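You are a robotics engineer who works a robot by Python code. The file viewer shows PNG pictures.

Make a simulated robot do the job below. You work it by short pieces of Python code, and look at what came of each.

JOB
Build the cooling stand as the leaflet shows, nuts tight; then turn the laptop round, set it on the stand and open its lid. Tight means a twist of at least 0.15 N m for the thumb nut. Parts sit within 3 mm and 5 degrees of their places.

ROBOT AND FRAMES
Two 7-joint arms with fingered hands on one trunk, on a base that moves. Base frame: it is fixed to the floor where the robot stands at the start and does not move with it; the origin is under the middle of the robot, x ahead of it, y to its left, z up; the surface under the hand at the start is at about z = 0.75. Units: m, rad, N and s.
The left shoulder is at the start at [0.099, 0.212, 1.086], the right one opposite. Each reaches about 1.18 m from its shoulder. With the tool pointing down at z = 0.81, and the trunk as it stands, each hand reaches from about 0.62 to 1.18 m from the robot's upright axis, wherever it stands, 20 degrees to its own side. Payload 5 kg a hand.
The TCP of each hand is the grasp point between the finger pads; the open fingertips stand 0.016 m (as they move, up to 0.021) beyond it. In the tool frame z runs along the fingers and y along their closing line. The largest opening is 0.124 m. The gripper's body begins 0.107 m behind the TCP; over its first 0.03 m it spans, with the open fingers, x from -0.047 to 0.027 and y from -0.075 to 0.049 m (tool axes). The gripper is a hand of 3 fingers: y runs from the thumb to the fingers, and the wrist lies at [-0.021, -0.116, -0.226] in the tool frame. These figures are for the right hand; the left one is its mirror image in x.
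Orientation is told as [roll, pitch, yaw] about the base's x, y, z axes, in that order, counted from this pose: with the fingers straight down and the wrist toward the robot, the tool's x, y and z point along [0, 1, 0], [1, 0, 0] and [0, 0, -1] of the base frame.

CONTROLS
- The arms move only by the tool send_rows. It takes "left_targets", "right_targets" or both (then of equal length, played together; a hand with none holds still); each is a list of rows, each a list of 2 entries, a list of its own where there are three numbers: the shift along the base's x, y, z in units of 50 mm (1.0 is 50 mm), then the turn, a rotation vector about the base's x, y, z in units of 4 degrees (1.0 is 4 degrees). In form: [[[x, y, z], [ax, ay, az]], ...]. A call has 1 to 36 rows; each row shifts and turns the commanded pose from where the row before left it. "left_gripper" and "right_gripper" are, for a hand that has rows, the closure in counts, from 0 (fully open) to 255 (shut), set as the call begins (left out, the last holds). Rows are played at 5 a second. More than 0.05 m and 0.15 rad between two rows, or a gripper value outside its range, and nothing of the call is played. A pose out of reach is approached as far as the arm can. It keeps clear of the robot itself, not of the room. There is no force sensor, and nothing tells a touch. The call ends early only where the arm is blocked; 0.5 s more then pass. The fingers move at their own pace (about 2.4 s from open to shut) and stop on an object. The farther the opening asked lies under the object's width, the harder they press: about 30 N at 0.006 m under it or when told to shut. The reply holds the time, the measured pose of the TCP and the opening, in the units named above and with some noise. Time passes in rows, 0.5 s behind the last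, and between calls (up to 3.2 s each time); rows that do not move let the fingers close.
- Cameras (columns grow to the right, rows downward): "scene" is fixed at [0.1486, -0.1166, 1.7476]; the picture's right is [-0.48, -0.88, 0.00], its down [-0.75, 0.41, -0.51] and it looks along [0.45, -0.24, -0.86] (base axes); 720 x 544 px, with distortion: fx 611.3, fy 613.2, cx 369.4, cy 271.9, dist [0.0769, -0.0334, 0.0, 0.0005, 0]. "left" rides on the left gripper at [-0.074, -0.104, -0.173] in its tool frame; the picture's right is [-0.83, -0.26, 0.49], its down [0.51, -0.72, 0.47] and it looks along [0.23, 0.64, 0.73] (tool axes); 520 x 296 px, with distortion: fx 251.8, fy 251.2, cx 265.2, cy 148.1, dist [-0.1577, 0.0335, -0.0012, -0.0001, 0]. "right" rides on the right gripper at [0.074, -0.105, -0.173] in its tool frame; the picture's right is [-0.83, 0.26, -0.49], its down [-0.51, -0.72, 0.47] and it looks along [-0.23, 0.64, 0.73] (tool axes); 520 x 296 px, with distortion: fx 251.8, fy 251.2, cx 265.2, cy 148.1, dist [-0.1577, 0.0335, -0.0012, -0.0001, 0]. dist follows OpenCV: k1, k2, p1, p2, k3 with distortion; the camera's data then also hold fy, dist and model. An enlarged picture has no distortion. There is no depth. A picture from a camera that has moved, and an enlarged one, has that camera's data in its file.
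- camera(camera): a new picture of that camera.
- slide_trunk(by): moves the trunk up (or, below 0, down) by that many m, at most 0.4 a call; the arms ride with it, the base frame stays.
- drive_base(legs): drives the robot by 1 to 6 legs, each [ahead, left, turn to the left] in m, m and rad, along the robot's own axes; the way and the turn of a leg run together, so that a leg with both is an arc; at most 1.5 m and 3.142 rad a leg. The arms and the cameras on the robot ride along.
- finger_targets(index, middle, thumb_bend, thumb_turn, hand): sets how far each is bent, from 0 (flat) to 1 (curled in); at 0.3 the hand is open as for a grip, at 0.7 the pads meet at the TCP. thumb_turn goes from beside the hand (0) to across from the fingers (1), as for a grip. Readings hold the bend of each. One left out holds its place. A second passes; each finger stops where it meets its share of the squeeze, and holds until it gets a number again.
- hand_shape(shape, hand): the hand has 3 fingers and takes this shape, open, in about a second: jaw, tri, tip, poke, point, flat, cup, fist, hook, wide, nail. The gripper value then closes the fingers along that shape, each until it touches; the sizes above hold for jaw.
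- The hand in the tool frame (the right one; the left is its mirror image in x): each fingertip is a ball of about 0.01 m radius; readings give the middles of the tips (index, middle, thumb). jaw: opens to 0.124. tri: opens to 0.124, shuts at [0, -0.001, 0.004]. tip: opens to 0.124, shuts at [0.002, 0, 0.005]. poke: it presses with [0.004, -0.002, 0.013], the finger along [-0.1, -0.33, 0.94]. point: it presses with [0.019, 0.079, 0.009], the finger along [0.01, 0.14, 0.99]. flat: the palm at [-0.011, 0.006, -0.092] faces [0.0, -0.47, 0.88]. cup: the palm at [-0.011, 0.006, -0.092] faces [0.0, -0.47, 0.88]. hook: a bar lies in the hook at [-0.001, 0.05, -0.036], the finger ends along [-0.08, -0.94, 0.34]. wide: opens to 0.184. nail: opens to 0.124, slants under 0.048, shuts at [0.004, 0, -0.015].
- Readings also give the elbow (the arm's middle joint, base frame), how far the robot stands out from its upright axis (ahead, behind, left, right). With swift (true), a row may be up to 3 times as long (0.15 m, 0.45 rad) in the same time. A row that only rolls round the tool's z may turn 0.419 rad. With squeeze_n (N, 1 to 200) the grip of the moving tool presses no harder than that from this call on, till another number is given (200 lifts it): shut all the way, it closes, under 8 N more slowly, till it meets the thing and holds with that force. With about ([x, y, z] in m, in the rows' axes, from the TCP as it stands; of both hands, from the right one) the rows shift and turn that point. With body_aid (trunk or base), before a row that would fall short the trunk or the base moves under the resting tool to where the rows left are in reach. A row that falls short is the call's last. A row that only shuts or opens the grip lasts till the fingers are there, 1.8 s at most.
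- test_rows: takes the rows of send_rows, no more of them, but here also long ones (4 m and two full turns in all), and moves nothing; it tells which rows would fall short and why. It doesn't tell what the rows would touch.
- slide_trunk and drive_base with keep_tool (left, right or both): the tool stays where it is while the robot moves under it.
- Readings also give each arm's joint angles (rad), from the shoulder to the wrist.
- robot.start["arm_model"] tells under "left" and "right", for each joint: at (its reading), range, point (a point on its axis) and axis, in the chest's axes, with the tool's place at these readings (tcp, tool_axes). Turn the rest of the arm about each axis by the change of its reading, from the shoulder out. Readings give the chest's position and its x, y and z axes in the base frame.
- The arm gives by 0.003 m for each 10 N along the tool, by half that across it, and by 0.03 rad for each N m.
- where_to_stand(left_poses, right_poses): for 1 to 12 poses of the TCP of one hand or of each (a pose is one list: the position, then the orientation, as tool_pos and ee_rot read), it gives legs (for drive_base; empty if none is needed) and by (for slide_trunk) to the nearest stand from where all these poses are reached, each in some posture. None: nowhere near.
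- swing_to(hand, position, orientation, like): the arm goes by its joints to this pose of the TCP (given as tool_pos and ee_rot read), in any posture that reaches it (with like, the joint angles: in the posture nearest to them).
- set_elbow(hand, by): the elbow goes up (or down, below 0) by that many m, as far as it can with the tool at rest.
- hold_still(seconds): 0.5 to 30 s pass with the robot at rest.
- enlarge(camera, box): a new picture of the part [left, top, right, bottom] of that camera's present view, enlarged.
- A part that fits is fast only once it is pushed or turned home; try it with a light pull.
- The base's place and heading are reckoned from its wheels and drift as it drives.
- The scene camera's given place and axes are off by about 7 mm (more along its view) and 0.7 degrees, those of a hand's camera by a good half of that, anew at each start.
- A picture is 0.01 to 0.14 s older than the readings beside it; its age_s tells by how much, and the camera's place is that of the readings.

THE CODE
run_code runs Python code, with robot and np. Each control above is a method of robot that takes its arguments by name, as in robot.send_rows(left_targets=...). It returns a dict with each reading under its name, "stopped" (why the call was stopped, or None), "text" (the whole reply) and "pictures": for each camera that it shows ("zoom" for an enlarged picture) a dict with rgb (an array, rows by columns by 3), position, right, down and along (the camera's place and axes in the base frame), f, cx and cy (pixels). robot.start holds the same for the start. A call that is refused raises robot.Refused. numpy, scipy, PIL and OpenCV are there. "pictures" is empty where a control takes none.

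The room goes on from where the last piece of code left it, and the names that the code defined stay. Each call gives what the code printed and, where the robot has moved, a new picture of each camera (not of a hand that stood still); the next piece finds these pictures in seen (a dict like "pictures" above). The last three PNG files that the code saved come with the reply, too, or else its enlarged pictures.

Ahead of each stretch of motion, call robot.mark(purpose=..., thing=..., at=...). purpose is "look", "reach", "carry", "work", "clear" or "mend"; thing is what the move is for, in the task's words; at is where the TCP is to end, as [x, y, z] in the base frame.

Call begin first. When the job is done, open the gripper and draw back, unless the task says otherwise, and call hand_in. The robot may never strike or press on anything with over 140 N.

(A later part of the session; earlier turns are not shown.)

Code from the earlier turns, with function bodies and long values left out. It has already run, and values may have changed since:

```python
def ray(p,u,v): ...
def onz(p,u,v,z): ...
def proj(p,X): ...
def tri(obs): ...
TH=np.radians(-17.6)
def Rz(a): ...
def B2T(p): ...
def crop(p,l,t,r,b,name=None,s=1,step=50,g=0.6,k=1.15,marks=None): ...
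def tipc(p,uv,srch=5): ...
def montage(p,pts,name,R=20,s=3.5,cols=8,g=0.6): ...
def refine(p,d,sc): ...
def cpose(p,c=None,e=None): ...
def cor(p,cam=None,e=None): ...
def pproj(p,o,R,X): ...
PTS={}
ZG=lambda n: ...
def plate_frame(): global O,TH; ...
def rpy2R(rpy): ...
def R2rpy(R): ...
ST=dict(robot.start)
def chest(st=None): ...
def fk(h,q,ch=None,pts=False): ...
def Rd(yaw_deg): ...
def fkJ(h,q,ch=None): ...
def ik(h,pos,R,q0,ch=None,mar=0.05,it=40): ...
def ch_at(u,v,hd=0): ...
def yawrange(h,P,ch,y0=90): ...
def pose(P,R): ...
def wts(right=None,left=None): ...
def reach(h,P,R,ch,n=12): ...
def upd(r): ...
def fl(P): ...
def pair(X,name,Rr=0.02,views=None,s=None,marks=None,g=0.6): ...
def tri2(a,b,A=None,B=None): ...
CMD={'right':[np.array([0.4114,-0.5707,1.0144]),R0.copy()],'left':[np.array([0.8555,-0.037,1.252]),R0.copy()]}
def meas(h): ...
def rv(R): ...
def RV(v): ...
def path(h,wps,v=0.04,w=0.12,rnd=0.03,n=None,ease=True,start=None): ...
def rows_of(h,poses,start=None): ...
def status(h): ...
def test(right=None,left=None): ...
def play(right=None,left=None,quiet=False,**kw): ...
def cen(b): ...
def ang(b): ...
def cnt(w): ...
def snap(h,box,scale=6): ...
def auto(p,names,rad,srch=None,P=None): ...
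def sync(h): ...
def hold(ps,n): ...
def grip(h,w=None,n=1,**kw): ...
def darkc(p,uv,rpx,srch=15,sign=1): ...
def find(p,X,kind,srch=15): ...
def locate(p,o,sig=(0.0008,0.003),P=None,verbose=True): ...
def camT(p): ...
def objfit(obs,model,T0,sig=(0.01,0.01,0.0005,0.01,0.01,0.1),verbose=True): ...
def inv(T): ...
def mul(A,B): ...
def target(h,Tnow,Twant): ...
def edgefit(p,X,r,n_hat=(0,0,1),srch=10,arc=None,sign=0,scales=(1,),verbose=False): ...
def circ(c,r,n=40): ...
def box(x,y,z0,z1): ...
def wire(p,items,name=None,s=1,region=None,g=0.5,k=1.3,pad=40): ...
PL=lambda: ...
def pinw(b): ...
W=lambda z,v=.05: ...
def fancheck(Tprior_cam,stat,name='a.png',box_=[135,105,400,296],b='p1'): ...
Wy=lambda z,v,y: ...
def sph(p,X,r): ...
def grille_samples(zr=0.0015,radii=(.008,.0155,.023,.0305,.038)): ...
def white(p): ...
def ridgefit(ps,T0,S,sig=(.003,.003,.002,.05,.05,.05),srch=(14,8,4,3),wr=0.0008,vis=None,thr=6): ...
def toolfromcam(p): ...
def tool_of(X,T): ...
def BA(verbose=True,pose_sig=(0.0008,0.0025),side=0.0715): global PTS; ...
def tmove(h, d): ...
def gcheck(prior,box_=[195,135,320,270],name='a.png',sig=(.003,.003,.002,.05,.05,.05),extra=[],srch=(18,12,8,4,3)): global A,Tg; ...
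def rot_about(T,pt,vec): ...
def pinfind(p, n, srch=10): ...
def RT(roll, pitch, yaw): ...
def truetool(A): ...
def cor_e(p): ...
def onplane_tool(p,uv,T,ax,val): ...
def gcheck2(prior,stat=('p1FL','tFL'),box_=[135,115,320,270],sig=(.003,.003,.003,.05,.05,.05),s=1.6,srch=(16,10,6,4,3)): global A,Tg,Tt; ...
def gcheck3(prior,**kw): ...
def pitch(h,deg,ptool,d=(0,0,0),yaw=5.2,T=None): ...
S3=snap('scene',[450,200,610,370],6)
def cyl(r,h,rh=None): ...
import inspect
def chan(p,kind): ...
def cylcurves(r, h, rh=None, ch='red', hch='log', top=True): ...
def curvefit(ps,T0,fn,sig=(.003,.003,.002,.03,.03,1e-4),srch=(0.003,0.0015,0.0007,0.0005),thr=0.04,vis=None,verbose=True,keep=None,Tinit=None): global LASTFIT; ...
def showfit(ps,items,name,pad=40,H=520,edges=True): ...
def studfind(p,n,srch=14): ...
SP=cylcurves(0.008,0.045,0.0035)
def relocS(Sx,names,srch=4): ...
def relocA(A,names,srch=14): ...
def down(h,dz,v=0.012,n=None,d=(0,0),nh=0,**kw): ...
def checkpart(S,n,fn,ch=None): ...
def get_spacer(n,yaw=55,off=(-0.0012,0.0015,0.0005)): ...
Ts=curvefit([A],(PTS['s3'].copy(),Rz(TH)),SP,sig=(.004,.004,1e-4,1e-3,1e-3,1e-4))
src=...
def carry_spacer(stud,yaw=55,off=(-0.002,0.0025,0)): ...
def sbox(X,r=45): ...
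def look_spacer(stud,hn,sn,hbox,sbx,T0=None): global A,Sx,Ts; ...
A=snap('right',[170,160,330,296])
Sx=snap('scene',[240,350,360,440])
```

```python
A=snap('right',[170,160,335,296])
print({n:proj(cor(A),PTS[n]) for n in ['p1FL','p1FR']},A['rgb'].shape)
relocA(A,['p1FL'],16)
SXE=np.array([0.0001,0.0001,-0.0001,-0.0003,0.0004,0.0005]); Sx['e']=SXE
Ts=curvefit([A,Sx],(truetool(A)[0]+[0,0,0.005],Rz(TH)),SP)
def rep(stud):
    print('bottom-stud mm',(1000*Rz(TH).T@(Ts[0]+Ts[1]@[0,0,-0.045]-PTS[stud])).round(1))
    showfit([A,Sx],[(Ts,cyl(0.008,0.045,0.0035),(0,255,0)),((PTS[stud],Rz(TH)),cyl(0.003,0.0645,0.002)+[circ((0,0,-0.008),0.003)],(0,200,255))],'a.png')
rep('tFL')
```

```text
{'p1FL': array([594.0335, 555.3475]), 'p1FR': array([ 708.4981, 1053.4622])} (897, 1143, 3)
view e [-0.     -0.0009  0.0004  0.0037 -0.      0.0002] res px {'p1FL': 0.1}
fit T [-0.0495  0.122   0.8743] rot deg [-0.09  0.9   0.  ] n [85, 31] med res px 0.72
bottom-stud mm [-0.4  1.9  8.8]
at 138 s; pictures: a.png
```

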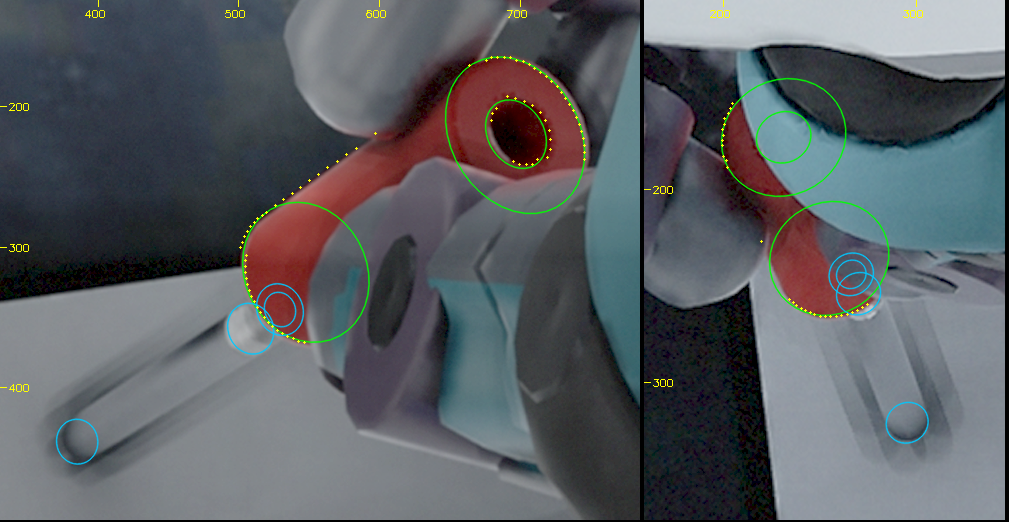

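```python
Tw=(PTS['tFL']+[0,0,0.045+0.0025],Rz(TH))
play(hold(path('right',[target('right',Ts,Tw)],v=0.005,n=2),1))
A=snap('right',[170,160,335,296]); Sx=snap('scene',[240,350,360,440]); Sx['e']=SXE
relocA(A,['p1FL'],16)
Ts=curvefit([A,Sx],Tw,SP); rep('tFL')
```

```text
right t 138.3 T [-0.0521  0.1187  0.8612] err mm [-0.1 -1.8  0.5] mrad [ 6.4 -0.8  7.1] w 0.0058 q [0.276, 0.663, -0.349, 2.267, 0.639, -1.269, 0.033] chest [0.0148, 0.0, 1.347]
view e [ 0.0006  0.0001 -0.     -0.0005  0.002  -0.0008] res px {'p1FL': 0.1}
fit T [-0.051   0.1194  0.8679] rot deg [ 0.11 -0.47 -0.  ] n [78, 30] med res px 0.71
bottom-stud mm [-0.9 -0.5  2.4]
at 138 s; pictures: scene, right, a.png
```

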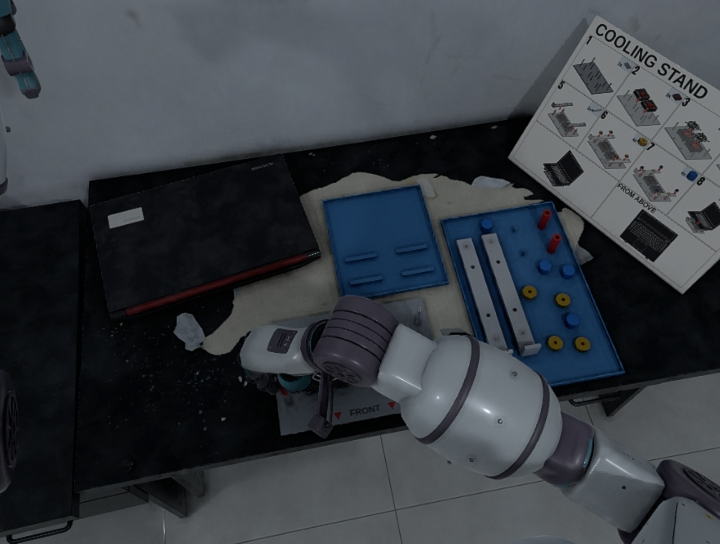

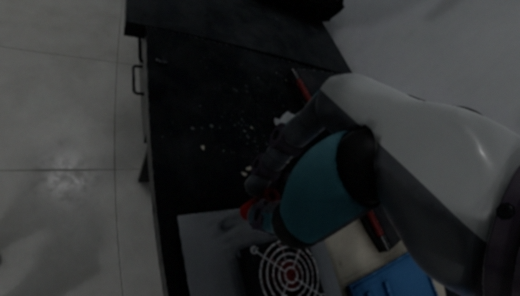

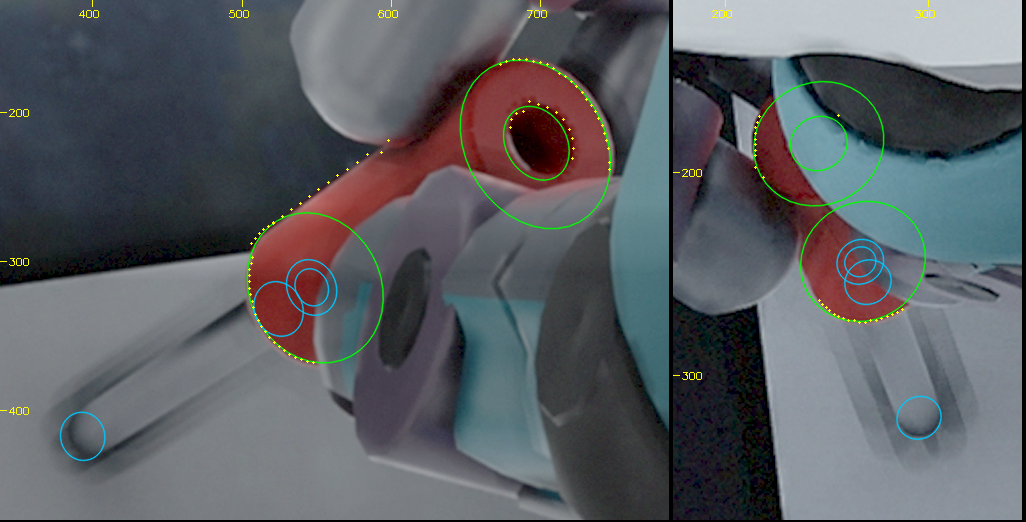

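```python
def zerr(h='right'): return 1000*(meas(h)[0][2]-CMD[h][0][2])
def insert_spacer(d,rest):
    z0=zerr(); t0=np.array(ST['right_fingertips'])
    play(path('right',[tmove('right',[d[0],d[1],-0.001]),tmove('right',[d[0],d[1],-0.012])],v=0.004,rnd=0.001,n=4))
    print(ST['right_fingertips'])
    if zerr()-z0>1.5 or np.abs(np.array(ST['right_fingertips'])-t0).max()>0.002: print('CONTACT?'); return False
    Sq=snap('scene',sbox(Ts[0]-[0,0,0.035],40)); Sq['e']=SXE; Aq=snap('right',[220,170,310,240])
    Tq=curvefit([Aq],(Ts[0]-[0,0,0.012],Rz(TH)),SP,sig=(.002,.002,.002,.03,.03,1e-4))
    print('top in tool',1000*tool_of(Tq[0],truetool(Aq)),'before',1000*tool_of(Ts[0],truetool(A)))
    if np.linalg.norm(tool_of(Tq[0],truetool(Aq))-tool_of(Ts[0],truetool(A)))>0.004: print('SLIPPED?'); return False
    down('right',rest,v=0.015); grip('right',0.034,2); return True
insert_spacer((0.0007,0.0004),0.051)
```

```text
right t 139.5 T [-0.0504  0.1189  0.8483] err mm [ 0.9 -2.1 -0.4] mrad [4.7 0.4 8.1] w 0.0057 q [0.265, 0.66, -0.356, 2.248, 0.628, -1.244, 0.023] chest [0.015, 0.0, 1.3469]
[[0.0118, 0.0096, 0.0051], [-0.0137, 0.01, 0.0046], [-0.0005, -0.0142, 0.0028]]
fit T [-0.0507  0.1191  0.8553] rot deg [-0.07 -0.32 -0.  ] n [77] med res px 0.52
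top in tool [-0.2023  0.3663 -6.8075] before [-0.1564  0.026  -7.2957]
right t 140.9 T [-0.0511  0.1194  0.7967] err mm [ 0.2 -1.6 -1. ] mrad [6.4 2.8 6.2] w 0.0046 q [0.216, 0.634, -0.375, 2.169, 0.59, -1.148, -0.028] chest [0.0147, 0.0, 1.3471]
right t 142.7 T [-0.0507  0.1194  0.7964] err mm [ 0.5 -1.6 -1.3] mrad [ 5.5 -0.2  6.1] w 0.0345 q [0.216, 0.634, -0.375, 2.168, 0.588, -1.148, -0.028] chest [0.0148, 0.0, 1.3471]
tips [[0.0132, 0.0271, 0.0053], [-0.0128, 0.0272, 0.0045], [0.0003, -0.029, 0.0027]] bend [0.59, 0.59, 0.59, 1.0]
at 143 s; pictures: scene, right, 1031_zoom.png, 1032_zoom.png, 1033_zoom.png
```

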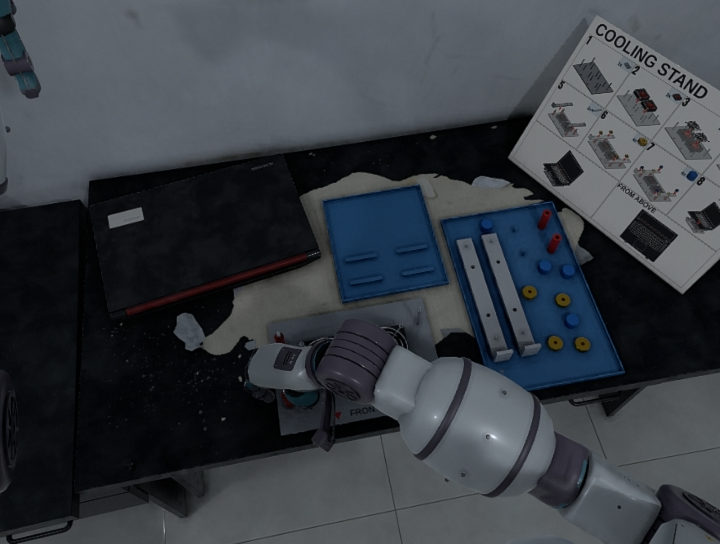

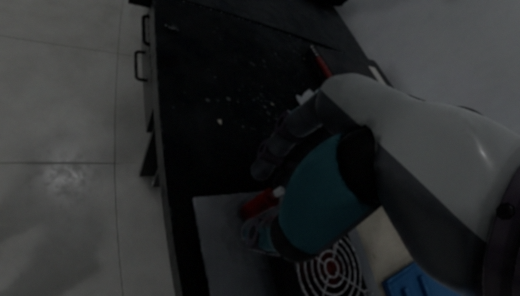

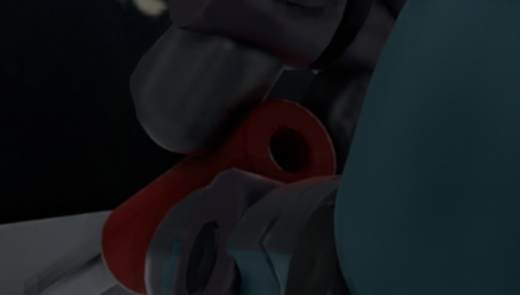

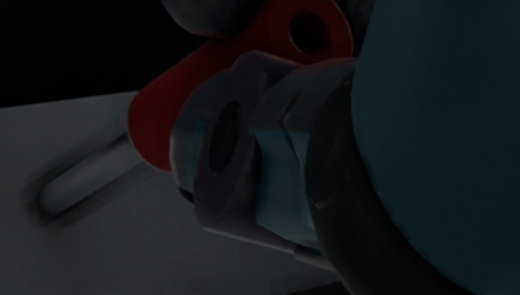

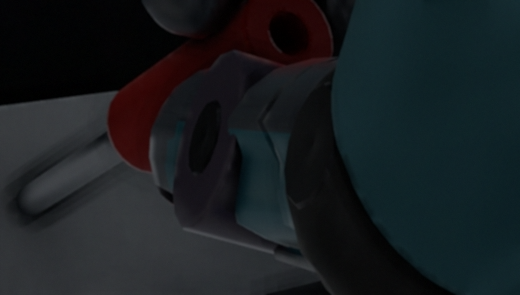

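```python
q=cor(seen['scene'],'scene')
bl=onz(q,509,159,0.752); br=onz(q,683,293,0.752); print(B2T(bl),B2T(br),np.linalg.norm(br-bl))
# top-left corner: perpendicular to the lower edge
o_,d_=ray(q,598,15); e=(br-bl)/np.linalg.norm(br-bl); t=((bl-o_)@e)/(d_@e); tl=o_+t*d_; print(B2T(tl),np.linalg.norm(tl-bl))
nl=np.cross(e,tl-bl); nl/=np.linalg.norm(nl); nl*=np.sign(nl[2]); print('normal',Rz(TH).T@nl)
for yaw in (55,40,25):
  for n in ('s2','s4'):
    T=(PTS[n]-[0,0,0.0055],Rd(yaw))
    print(yaw,n,[round(float((T[0]+T[1]@np.array(p)-bl)@nl),3) for p in [(0,-0.05,0),(0,-0.083,-0.06),(0.074,-0.105,-0.173),(-0.021,-0.116,-0.226)]])
```

```text
[ 0.3827 -0.3913  0.752 ] [ 0.0236 -0.6026  0.752 ] 0.41667514318805615
[ 0.4594 -0.5215  1.0145] 0.30291449115778585
normal [-0.4395  0.747   0.4988]
55 s2 [0.072, 0.09, 0.196, 0.144]
55 s4 [0.096, 0.114, 0.221, 0.168]
40 s2 [0.082, 0.108, 0.224, 0.168]
40 s4 [0.107, 0.132, 0.248, 0.192]
25 s2 [0.094, 0.126, 0.248, 0.194]
25 s4 [0.118, 0.151, 0.273, 0.218]
at 143 s; pictures: none, as the robot has not moved
```

```python
robot.mark(purpose='clear',thing='spacer',at=fl(PTS['tFL']+[0,0,0.04]))
get_spacer('s2',yaw=48,off=(-0.0005,0.0017,0.0005))
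A=snap('right',[200,160,330,250])
Ts=curvefit([A],(PTS['s2'].copy(),Rz(TH)),SP,sig=(.004,.004,1e-4,1e-3,1e-3,1e-4))
print('spacer in tool',1000*tool_of(Ts[0],truetool(A)))
S5=snap('scene',[255,290,455,440]); S5['e']=SXE
wire(S5,[((PTS[n],Rz(TH)),cyl(0.003,0.0645,0.002),(0,200,255)) for n in ['tBL','tFL','tBR','tFR']]+[((PTS[n]-[0,0,0.0195],Rz(TH)),cyl(0.008,0.045),(0,255,0)) for n in ['tBL','tFL']],'a.png',s=1)
print({n:(pinfind(S5,n,5)-proj(cor(S5),PTS[n])).round(1) for n in PTS if n[0]=='p'})
```

```text
23 every row is in reach
right fingertips a
right t 147.7 T [ 0.2084 -0.4031  0.7943] err mm [ 0.5 -3.  -0. ] mrad [-0.6 -2.2  4.3] w 0.0371 q [0.389, 0.974, 0.058, 1.121, 1.522, -1.129, -1.094] chest [0.0148, 0.0, 1.3472]
fit T [ 0.208  -0.4023  0.7993] rot deg [-0. -0. -0.] n [109] med res px 0.71
spacer in tool [ 0.6751 -0.7728 -6.3481]
{'p1BL': array([1.5, 1.5]), 'p1BR': array([-6.,  2.]), 'p1FL': array([1.2, 1. ]), 'p1FR': array([-6. ,  1.5]), 'p2BL': array([2. , 2.2]), 'p2BR': array([2. , 3.2]), 'p2FL': array([1.5, 2. ]), 'p2FR': array([-6. , -1.5])}
at 148 s; pictures: scene, right, a.png
```

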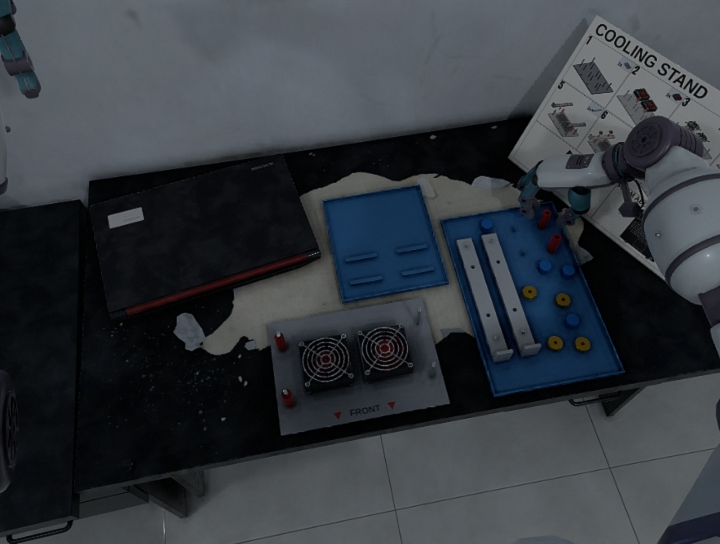

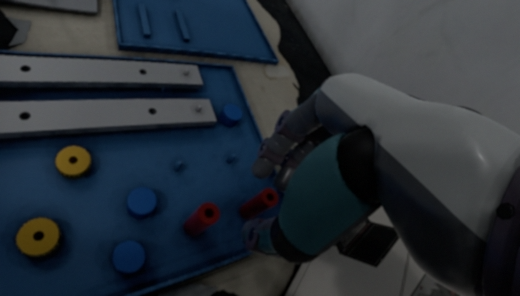

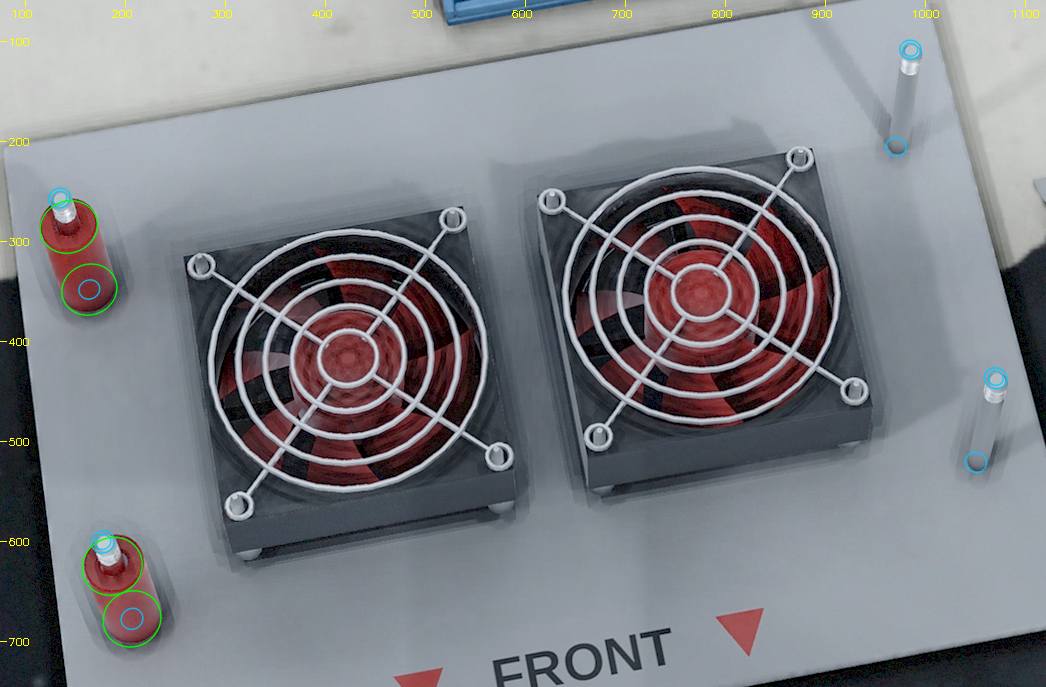

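```python
S5.pop('e'); print({n:(studfind(S5,n,4)-proj(cor(S5),PTS[n])).round(1) for n in PTS if n[0]=='t'})
SXE=np.zeros(6)
grip('right',None,1,squeeze_n=12)
carry_spacer('tBR',yaw=48,off=(-0.0015,0.002,-0.001))
A=snap('right',[90,60,330,270]); Sx=snap('scene',[375,265,465,400])
a=crop(A,0,0,A['rgb'].shape[1],A['rgb'].shape[0],'a.png',s=0.6,step=100,marks=[proj(cor(A),PTS[n]) for n in PTS if n[0] in 'pt'])
b=crop(Sx,0,0,Sx['rgb'].shape[1],Sx['rgb'].shape[0],'b.png',s=1,step=100)
```

```text
{'tBL': array([0. , 0.2]), 'tBR': array([0. , 0.5]), 'tFL': array([ 0.5, -0.2]), 'tFR': array([0.2, 0.5])}
right t 149.6 T [ 0.2083 -0.4031  0.7943] err mm [ 0.4 -2.9 -0. ] mrad [-0.6 -2.2  4.3] w 0.0053 q [0.389, 0.974, 0.058, 1.121, 1.522, -1.129, -1.094] chest [0.0148, 0.0, 1.3472]
tips [[0.012, 0.0095, 0.005], [-0.0129, 0.0077, 0.0052], [0.0009, -0.0154, 0.0034]] bend [0.7, 0.7, 0.66, 1.0]
13 every row is in reach
right fingertips a
right t 152.8 T [ 0.0483 -0.1192  0.8665] err mm [-0.4 -1.1  0.5] mrad [ 2.9 -1.3  5.3] w 0.0051 q [0.007, 0.97, 0.086, 2.042, 1.098, -1.018, -0.229] chest [0.0137, 0.0, 1.3479]
[[0.0125, 0.0078, 0.0053], [-0.0129, 0.0077, 0.0052], [0.0004, -0.0159, 0.0028]]
at 153 s; pictures: scene, right, a.png, b.png
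```

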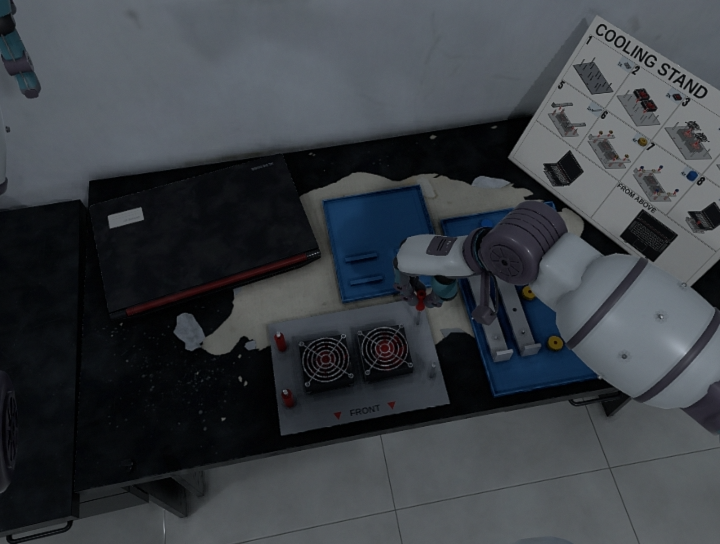

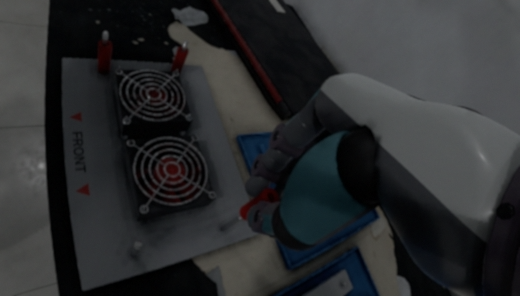

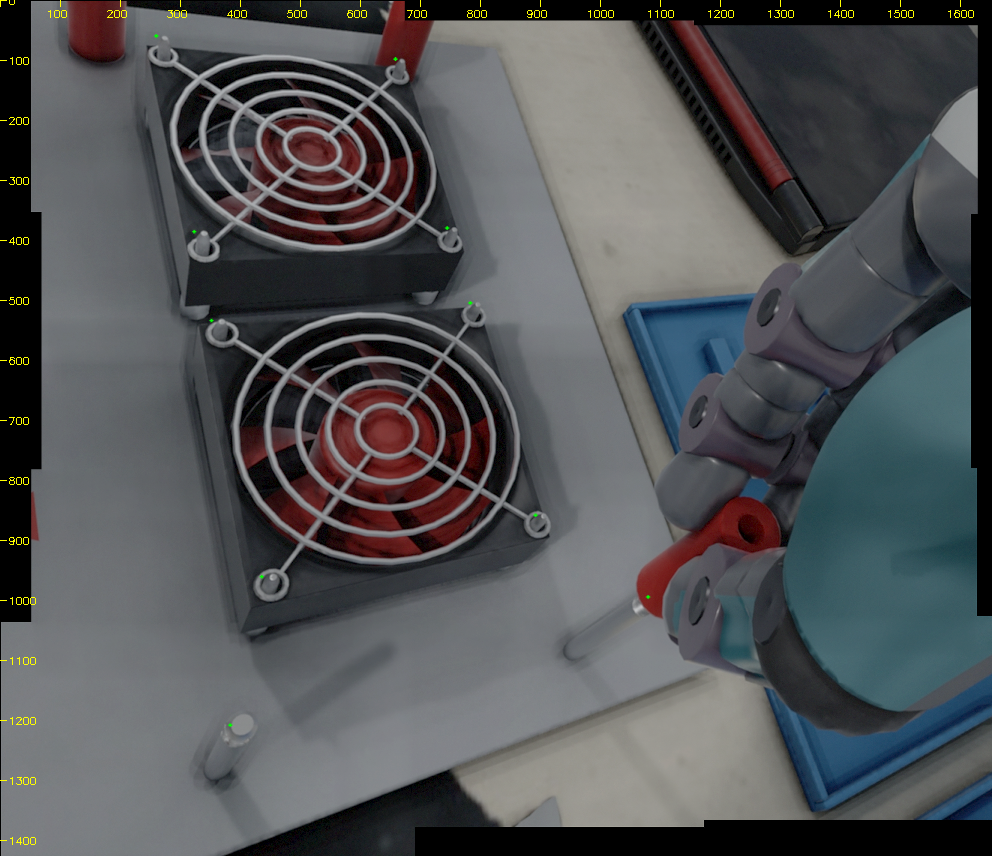

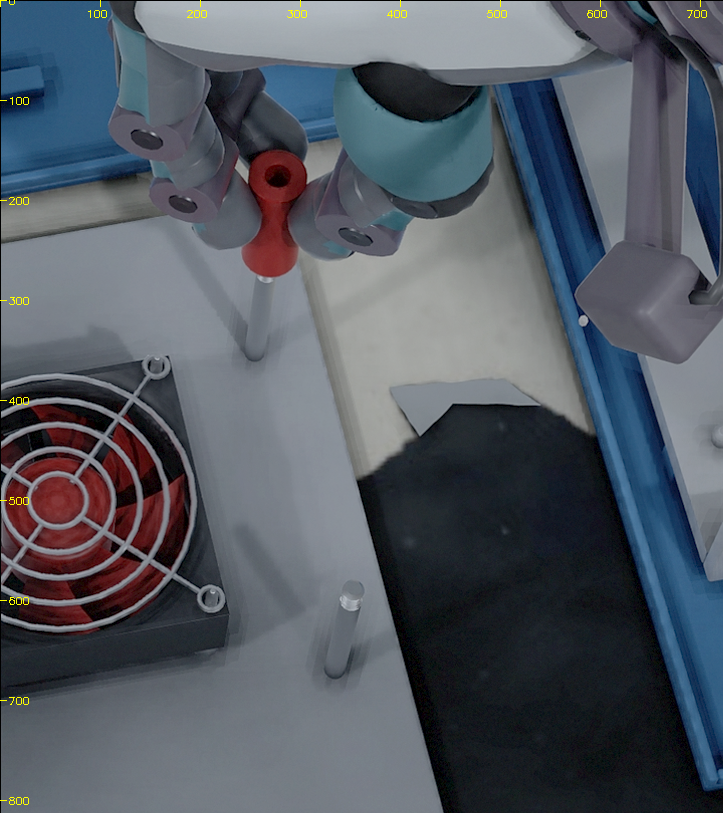

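```python
def reloc2(A,first,rest,s1=25,s2=6):
    A.pop('e',None); f=lambda n,s:(studfind(A,n,s) if n[0]=='t' else pinfind(A,n,s))
    locate(A,{n:f(n,s1) for n in first},verbose=False)
    o={n:f(n,s2) for n in first+rest}; locate(A,o,verbose=False)
    o={n:f(n,3) for n in o}; locate(A,o); return o
o=reloc2(A,['tFR'],['p2FR','p2BR','p2FL','p2BL'],s2=9)
montage(A,o,'b.png',R=25,s=3.5,cols=5)
Ts=curvefit([A,Sx],(truetool(A)[0]+[0,0,0.005],Rz(TH)),SP); rep('tBR')
```

```text
view e [-0.0014 -0.0002 -0.0009  0.0005 -0.0026  0.0004] res px {'tFR': 0.2, 'p2FR': 1.1, 'p2BR': 0.3, 'p2FL': 1.0, 'p2BL': 0.8}
fit T [ 0.0499 -0.1189  0.872 ] rot deg [-1.05 -0.07  0.  ] n [92, 101] med res px 0.67
bottom-stud mm [-0.3  0.4  6.5]
at 153 s; pictures: b.png, a.png
```

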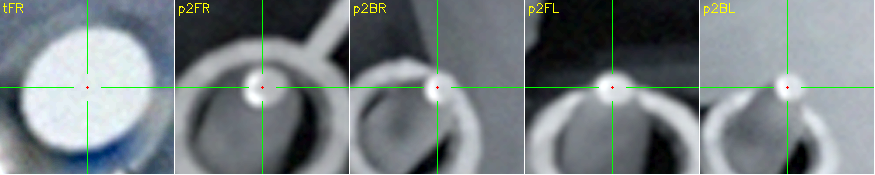

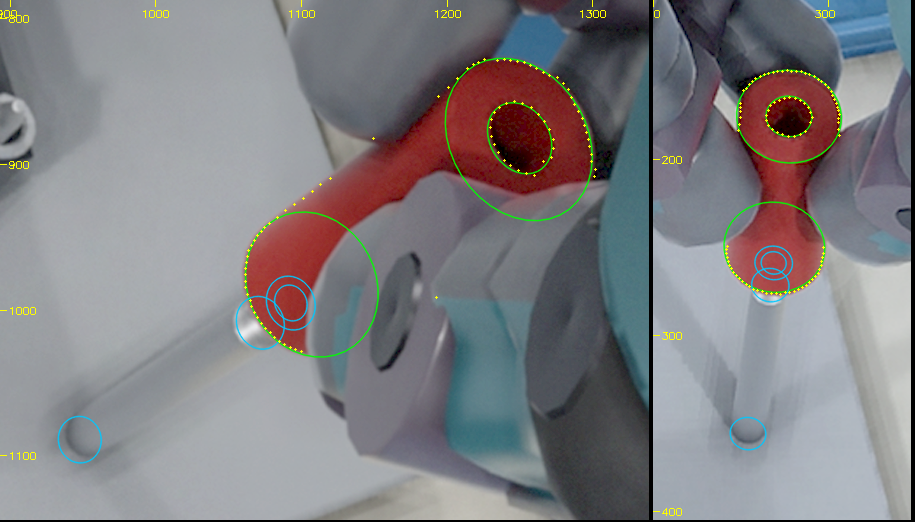

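```python
def seat_spacer(stud,rest,hbox,sbx,first,restn):
    global A,Sx,Ts
    Tw=(PTS[stud]+[0,0,0.045+0.002],Rz(TH))
    play(hold(path('right',[target('right',Ts,Tw)],v=0.005,n=2),1))
    A=snap('right',hbox); Sx=snap('scene',sbx); reloc2(A,first,restn,s2=9)
    Ts=curvefit([A,Sx],Tw,SP); rep(stud)
    d=Rz(TH).T@(PTS[stud]-Ts[0]-Ts[1]@[0,0,-0.045])
    if np.hypot(*d[:2])>0.002: print('off'); return False
    return insert_spacer(d[:2]*0.8,rest)
seat_spacer('tBR',0.050,[115,150,310,270],[375,265,465,350],['tFR'],['p2FR','p2BR'])
```

```text
right t 153.7 T [ 0.0496 -0.1205  0.8606] err mm [ 0.4 -1.3 -0.9] mrad [ 0.2 -3.1  5.4] w 0.0051 q [-0.002, 0.965, 0.091, 2.03, 1.119, -1.002, -0.25] chest [0.014, 0.0002, 1.3479]
view e [ 0.      0.0002 -0.0009  0.0005 -0.0033 -0.0011] res px {'tFR': 0.7, 'p2FR': 1.0, 'p2BR': 0.3}
fit T [ 0.0498 -0.1198  0.867 ] rot deg [-0.79 -0.21 -0.  ] n [91, 99] med res px 0.53
bottom-stud mm [-0.3 -0.3  1.5]
right t 155.0 T [ 0.0491 -0.1201  0.8494] err mm [-0.3 -1.1 -0.1] mrad [-0.4 -5.2  5.4] w 0.0052 q [0.0, 0.955, 0.077, 2.016, 1.11, -0.988, -0.262] chest [0.0137, 0.0003, 1.3479]
[[0.013, 0.0095, 0.0053], [-0.0121, 0.0091, 0.0039], [-0.0003, -0.0145, 0.0032]]
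fit T [ 0.0525 -0.1189  0.8534] rot deg [-0.6  -0.01  0.  ] n [94] med res px 0.48
top in tool [-0.831   2.2669 -3.564 ] before [ 0.0367  0.8721 -5.5637]
right t 156.3 T [ 0.0503 -0.1205  0.7992] err mm [ 0.9 -1.6 -0.3] mrad [-0.4 -5.2  5.4] w 0.0052 q [0.009, 0.904, 0.023, 1.946, 1.077, -0.937, -0.321] chest [0.0155, 0.0006, 1.3461]
right t 158.1 T [ 0.0502 -0.1205  0.799 ] err mm [ 0.8 -1.5 -0.5] mrad [-1.1 -4.6  5.4] w 0.0332 q [0.009, 0.904, 0.023, 1.946, 1.077, -0.937, -0.321] chest [0.0155, 0.0006, 1.3461]
tips [[0.0118, 0.0272, 0.0048], [-0.0123, 0.0274, 0.0052], [0.0002, -0.0275, 0.0035]] bend [0.59, 0.59, 0.6, 1.0]
at 158 s; pictures: scene, right, a.png
```

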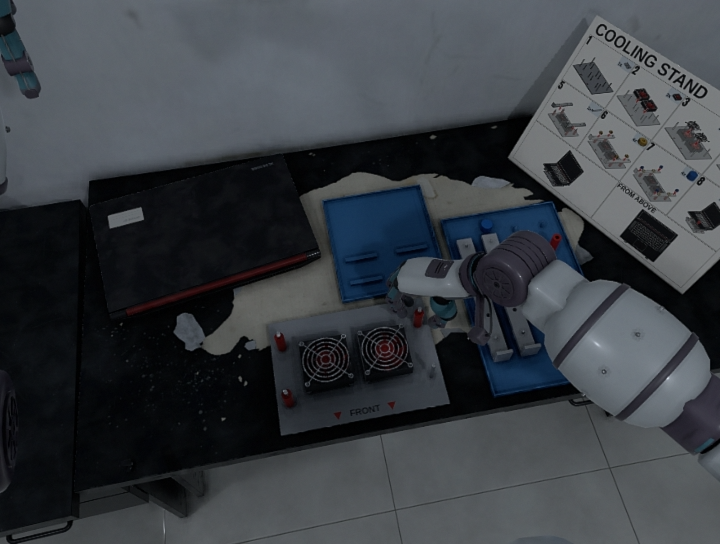

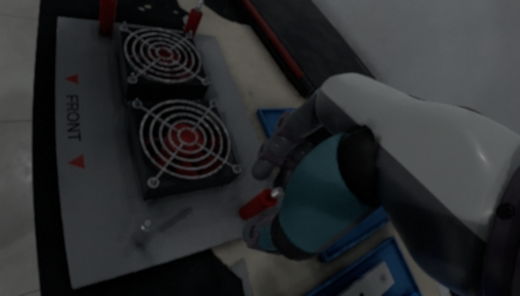

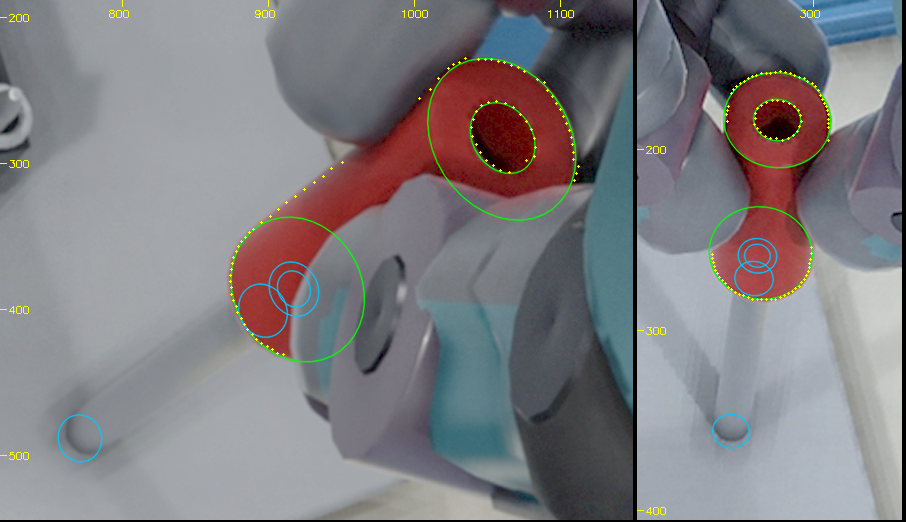

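```python
robot.mark(purpose='clear',thing='spacer',at=fl(PTS['tBR']+[0,0,0.04]))
get_spacer('s4',yaw=40,off=(-0.0005,0.0025,0.0005))
A=snap('right',[200,160,330,250])
Ts=curvefit([A],(PTS['s4'].copy(),Rz(TH)),SP,sig=(.004,.004,1e-4,1e-3,1e-3,1e-4))
e=1000*tool_of(Ts[0],truetool(A)); print('spacer in tool',e)
if np.hypot(*e[:2])<2.8:
    grip('right',None,1,squeeze_n=12)
    carry_spacer('tFR',yaw=25,off=(-0.001,0.0015,-0.001))
    A=snap('right',[90,60,330,270]); Sx=snap('scene',[385,310,475,400])
    a=crop(A,0,0,A['rgb'].shape[1],A['rgb'].shape[0],'a.png',s=0.6,step=100,marks=[proj(cor(A),PTS[n]) for n in PTS if n[0] in 'pt'])
    b=crop(Sx,0,0,Sx['rgb'].shape[1],Sx['rgb'].shape[0],'b.png',s=1,step=100)
```

```text
16 every row is in reach
right fingertips a
right t 161.7 T [ 0.1536 -0.4007  0.7937] err mm [ 0.6 -1.4 -0.6] mrad [ 6.9 -2.   7. ] w 0.0364 q [0.089, 0.993, 0.223, 1.356, 1.497, -0.997, -0.871] chest [0.0155, 0.0006, 1.3461]
fit T [ 0.1519 -0.4021  0.7993] rot deg [-0.01 -0.   -0.  ] n [103] med res px 0.65
spacer in tool [-0.5884 -2.1819 -6.3925]
right t 163.6 T [ 0.1532 -0.4     0.7931] err mm [ 0.2 -0.7 -1.2] mrad [ 5.4 -3.3  7. ] w 0.0034 q [0.087, 0.993, 0.223, 1.356, 1.497, -0.997, -0.871] chest [0.0152, 0.0004, 1.3461]
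tips [[0.013, 0.0078, 0.0051], [-0.0125, 0.0126, 0.0049], [-0.0003, -0.0116, 0.0033]] bend [0.7, 0.68, 0.69, 1.0]
14 every row is in reach
right fingertips a
right t 167.0 T [-0.0505 -0.119   0.8656] err mm [ 0.1 -0.3 -0.4] mrad [ 7.  -5.5  4.8] w 0.0035 q [-0.274, 0.754, 0.267, 2.342, 0.654, -1.126, 0.237] chest [0.0155, 0.0006, 1.3461]
[[0.0117, 0.0082, 0.0051], [-0.0125, 0.0126, 0.0049], [-0.0002, -0.0104, 0.0025]]
at 167 s; pictures: scene, right, a.png, b.png
```

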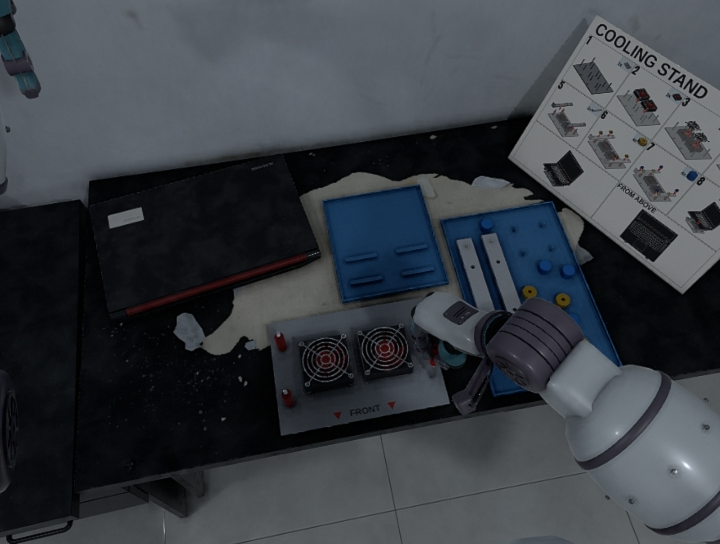

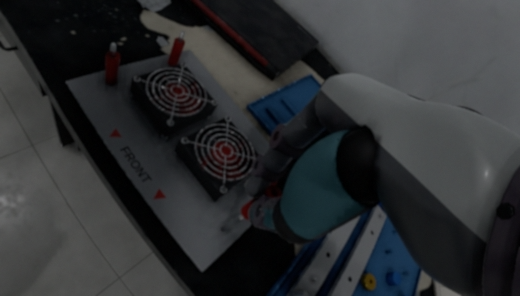

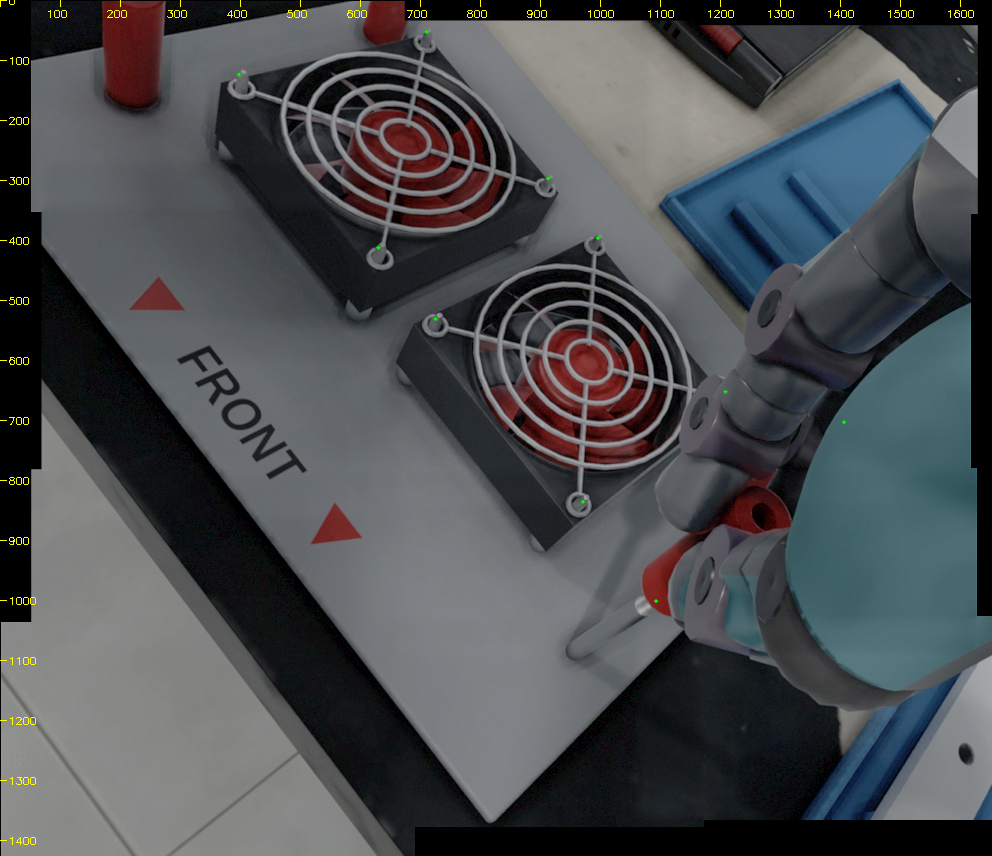

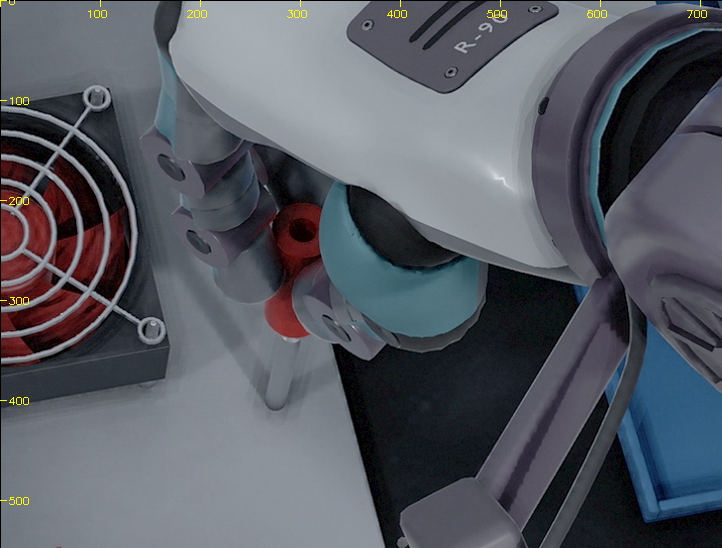

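```python
o=reloc2(A,['p2FR','p2FL'],['p1FR','p1BR','p2BL'],s1=10,s2=7)
Ts=curvefit([A,Sx],(truetool(A)[0]+[0,0,0.006],Rz(TH)),SP); rep('tFR')
```

```text
view e [-0.0005  0.001  -0.0015 -0.0001 -0.0008 -0.0006] res px {'p2FR': 0.4, 'p2FL': 0.5, 'p1FR': 0.6, 'p1BR': 0.3, 'p2BL': 1.0}
fit T [-0.0494 -0.1196  0.8722] rot deg [-0.15 -0.57  0.  ] n [53, 33] med res px 0.56
bottom-stud mm [0.6 0.5 6.8]
at 167 s; pictures: a.png
```

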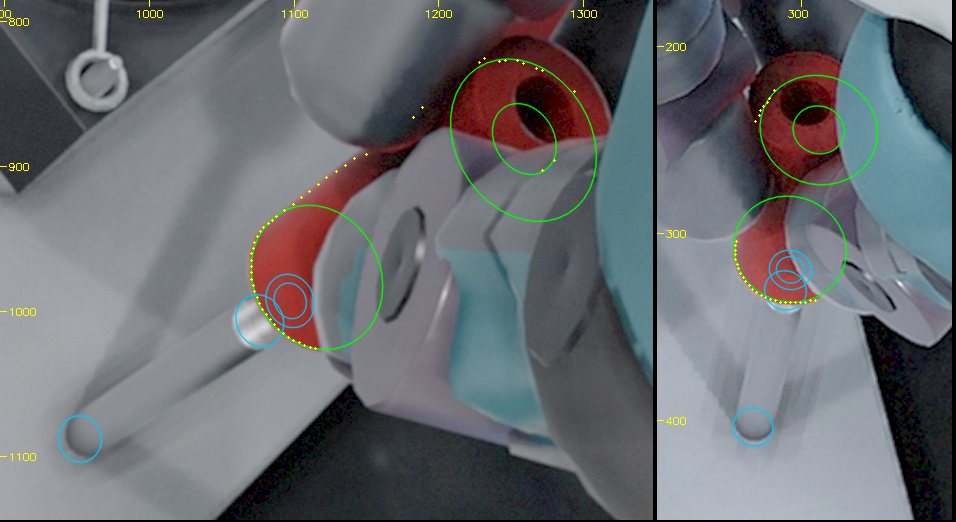

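```python
def axisT(top,bot):
    z=(top-bot)/np.linalg.norm(top-bot); return top,RV(np.cross([0,0,1],z))@Rz(TH)
top,res=tri([(cor(A),*darkc(A,(1275,858),20,8)),(cor(Sx),*darkc(Sx,(301,230),10,5))]); print(B2T(top),res)
Ts=curvefit([A,Sx],axisT(top,Ts[0]+Ts[1]@[0,0,-0.045]),SP,srch=(0.0012,0.0007,0.0005)); rep('tFR')
```

```text
[-0.0465 -0.1188  0.8729] [0.0001, 0.0001]
fit T [-0.045  -0.1191  0.8716] rot deg [-0.97  5.29  0.03] n [76, 67] med res px 0.54
bottom-stud mm [0.5 0.4 6.3]
at 167 s; pictures: a.png
```

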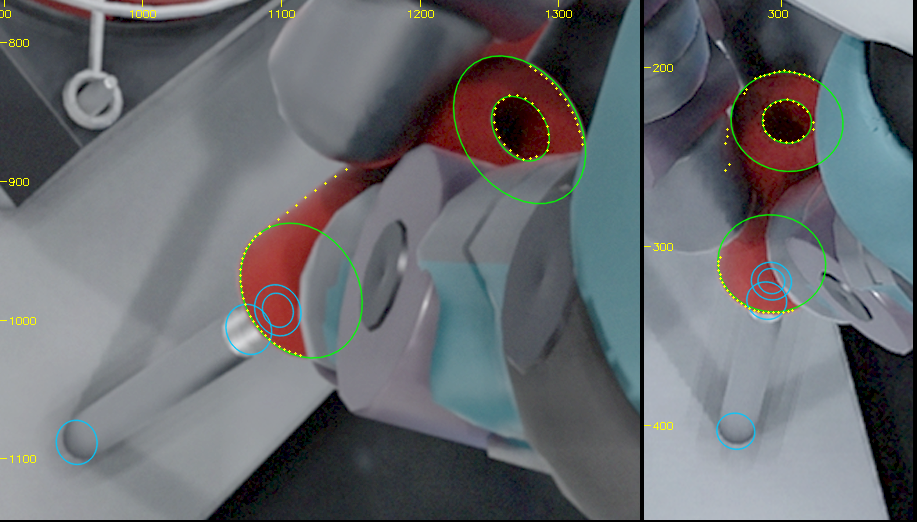

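```python
seat_spacer('tFR',0.040,[160,120,310,250],[385,310,475,400],['p2FR','p2FL'],[])
```

```text
right t 168.0 T [-0.054  -0.1203  0.8605] err mm [ 0.7 -0.6 -0.9] mrad [ 2.3 -3.4  7.2] w 0.0034 q [-0.34, 0.696, 0.291, 2.36, 0.588, -1.014, 0.197] chest [0.0159, 0.0005, 1.3461]
view e [-0.0002 -0.0004 -0.0004  0.0017 -0.0016 -0.0011] res px {'p2FR': 0.3, 'p2FL': 0.4}
fit T [-0.0485 -0.1212  0.8665] rot deg [ 0.14 -0.26 -0.  ] n [68, 70] med res px 0.49
bottom-stud mm [ 1.3 -0.9  1. ]
right t 169.2 T [-0.0553 -0.1205  0.8483] err mm [ 0.4 -1.5 -1.1] mrad [ 1.4 -6.1  7. ] w 0.0035 q [-0.34, 0.684, 0.272, 2.342, 0.571, -0.993, 0.188] chest [0.0154, 0.0006, 1.3461]
[[0.0117, 0.0082, 0.0051], [-0.0125, 0.0126, 0.0049], [-0.0002, -0.0104, 0.0025]]
fit T [-0.0464 -0.1191  0.8515] rot deg [-0.07  0.82  0.  ] n [73] med res px 0.37
top in tool [-4.3439  7.6397 -1.6023] before [-2.86    5.1676 -4.8778]
SLIPPED?
at 169 s; pictures: scene, right, a.png
```

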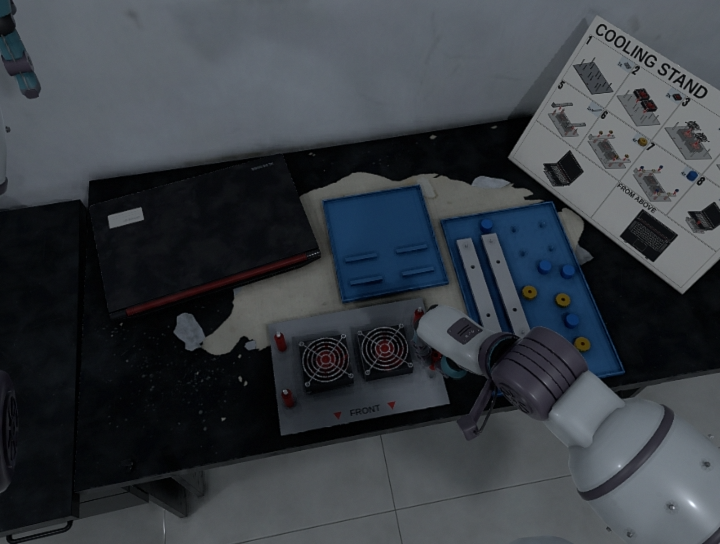

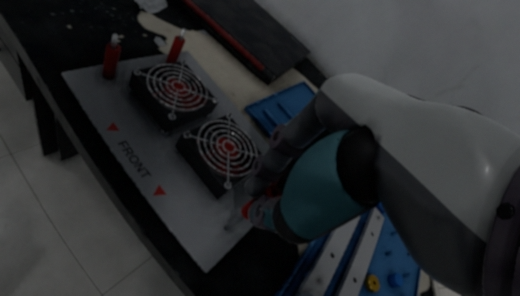

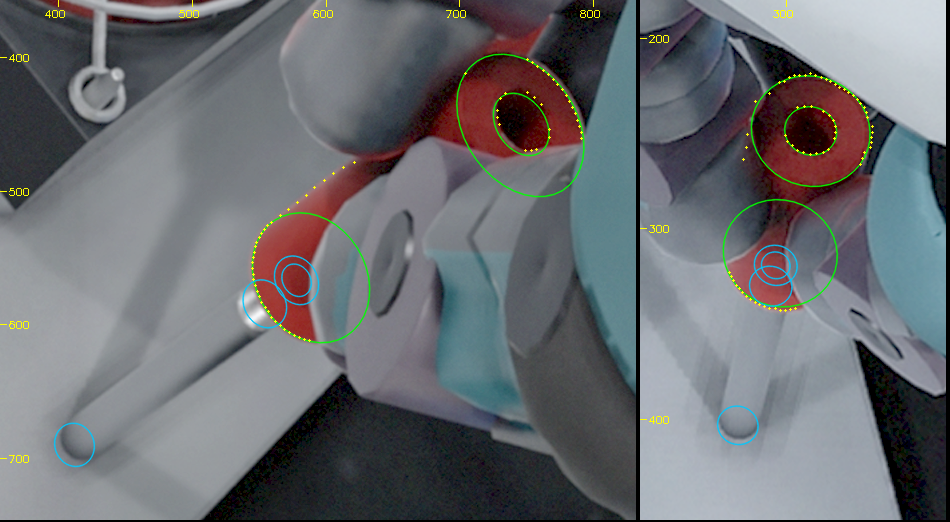

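```python
down('right',0.040,v=0.015); grip('right',0.032,2)
Sx=snap('scene',[385,310,475,400]); crop(Sx,0,0,720,540,'a.png')
S6=snap('scene',[440,210,600,375]); crop(S6,0,0,S6['rgb'].shape[1],S6['rgb'].shape[0],'b.png',s=0.9,step=100)
crop(S3,0,0,S3['rgb'].shape[1],S3['rgb'].shape[0],'c.png',s=0.9,step=100)
```

```text
right t 170.6 T [-0.0555 -0.12    0.8084] err mm [ 0.2 -0.9 -1. ] mrad [ 0.5 -4.3  7. ] w 0.0034 q [-0.337, 0.654, 0.223, 2.276, 0.532, -0.925, 0.161] chest [0.0154, 0.0006, 1.3461]
right t 172.1 T [-0.0556 -0.1201  0.8081] err mm [ 0.1 -1.1 -1.3] mrad [ 0.5 -4.3  7. ] w 0.0332 q [-0.339, 0.654, 0.223, 2.276, 0.532, -0.923, 0.159] chest [0.0154, 0.0006, 1.3461]
tips [[0.0129, 0.0261, 0.0048], [-0.0114, 0.0267, 0.0058], [-0.001, -0.0271, 0.0032]] bend [0.59, 0.59, 0.59, 1.0]
at 172 s; pictures: scene, right, a.png, b.png, c.png
```

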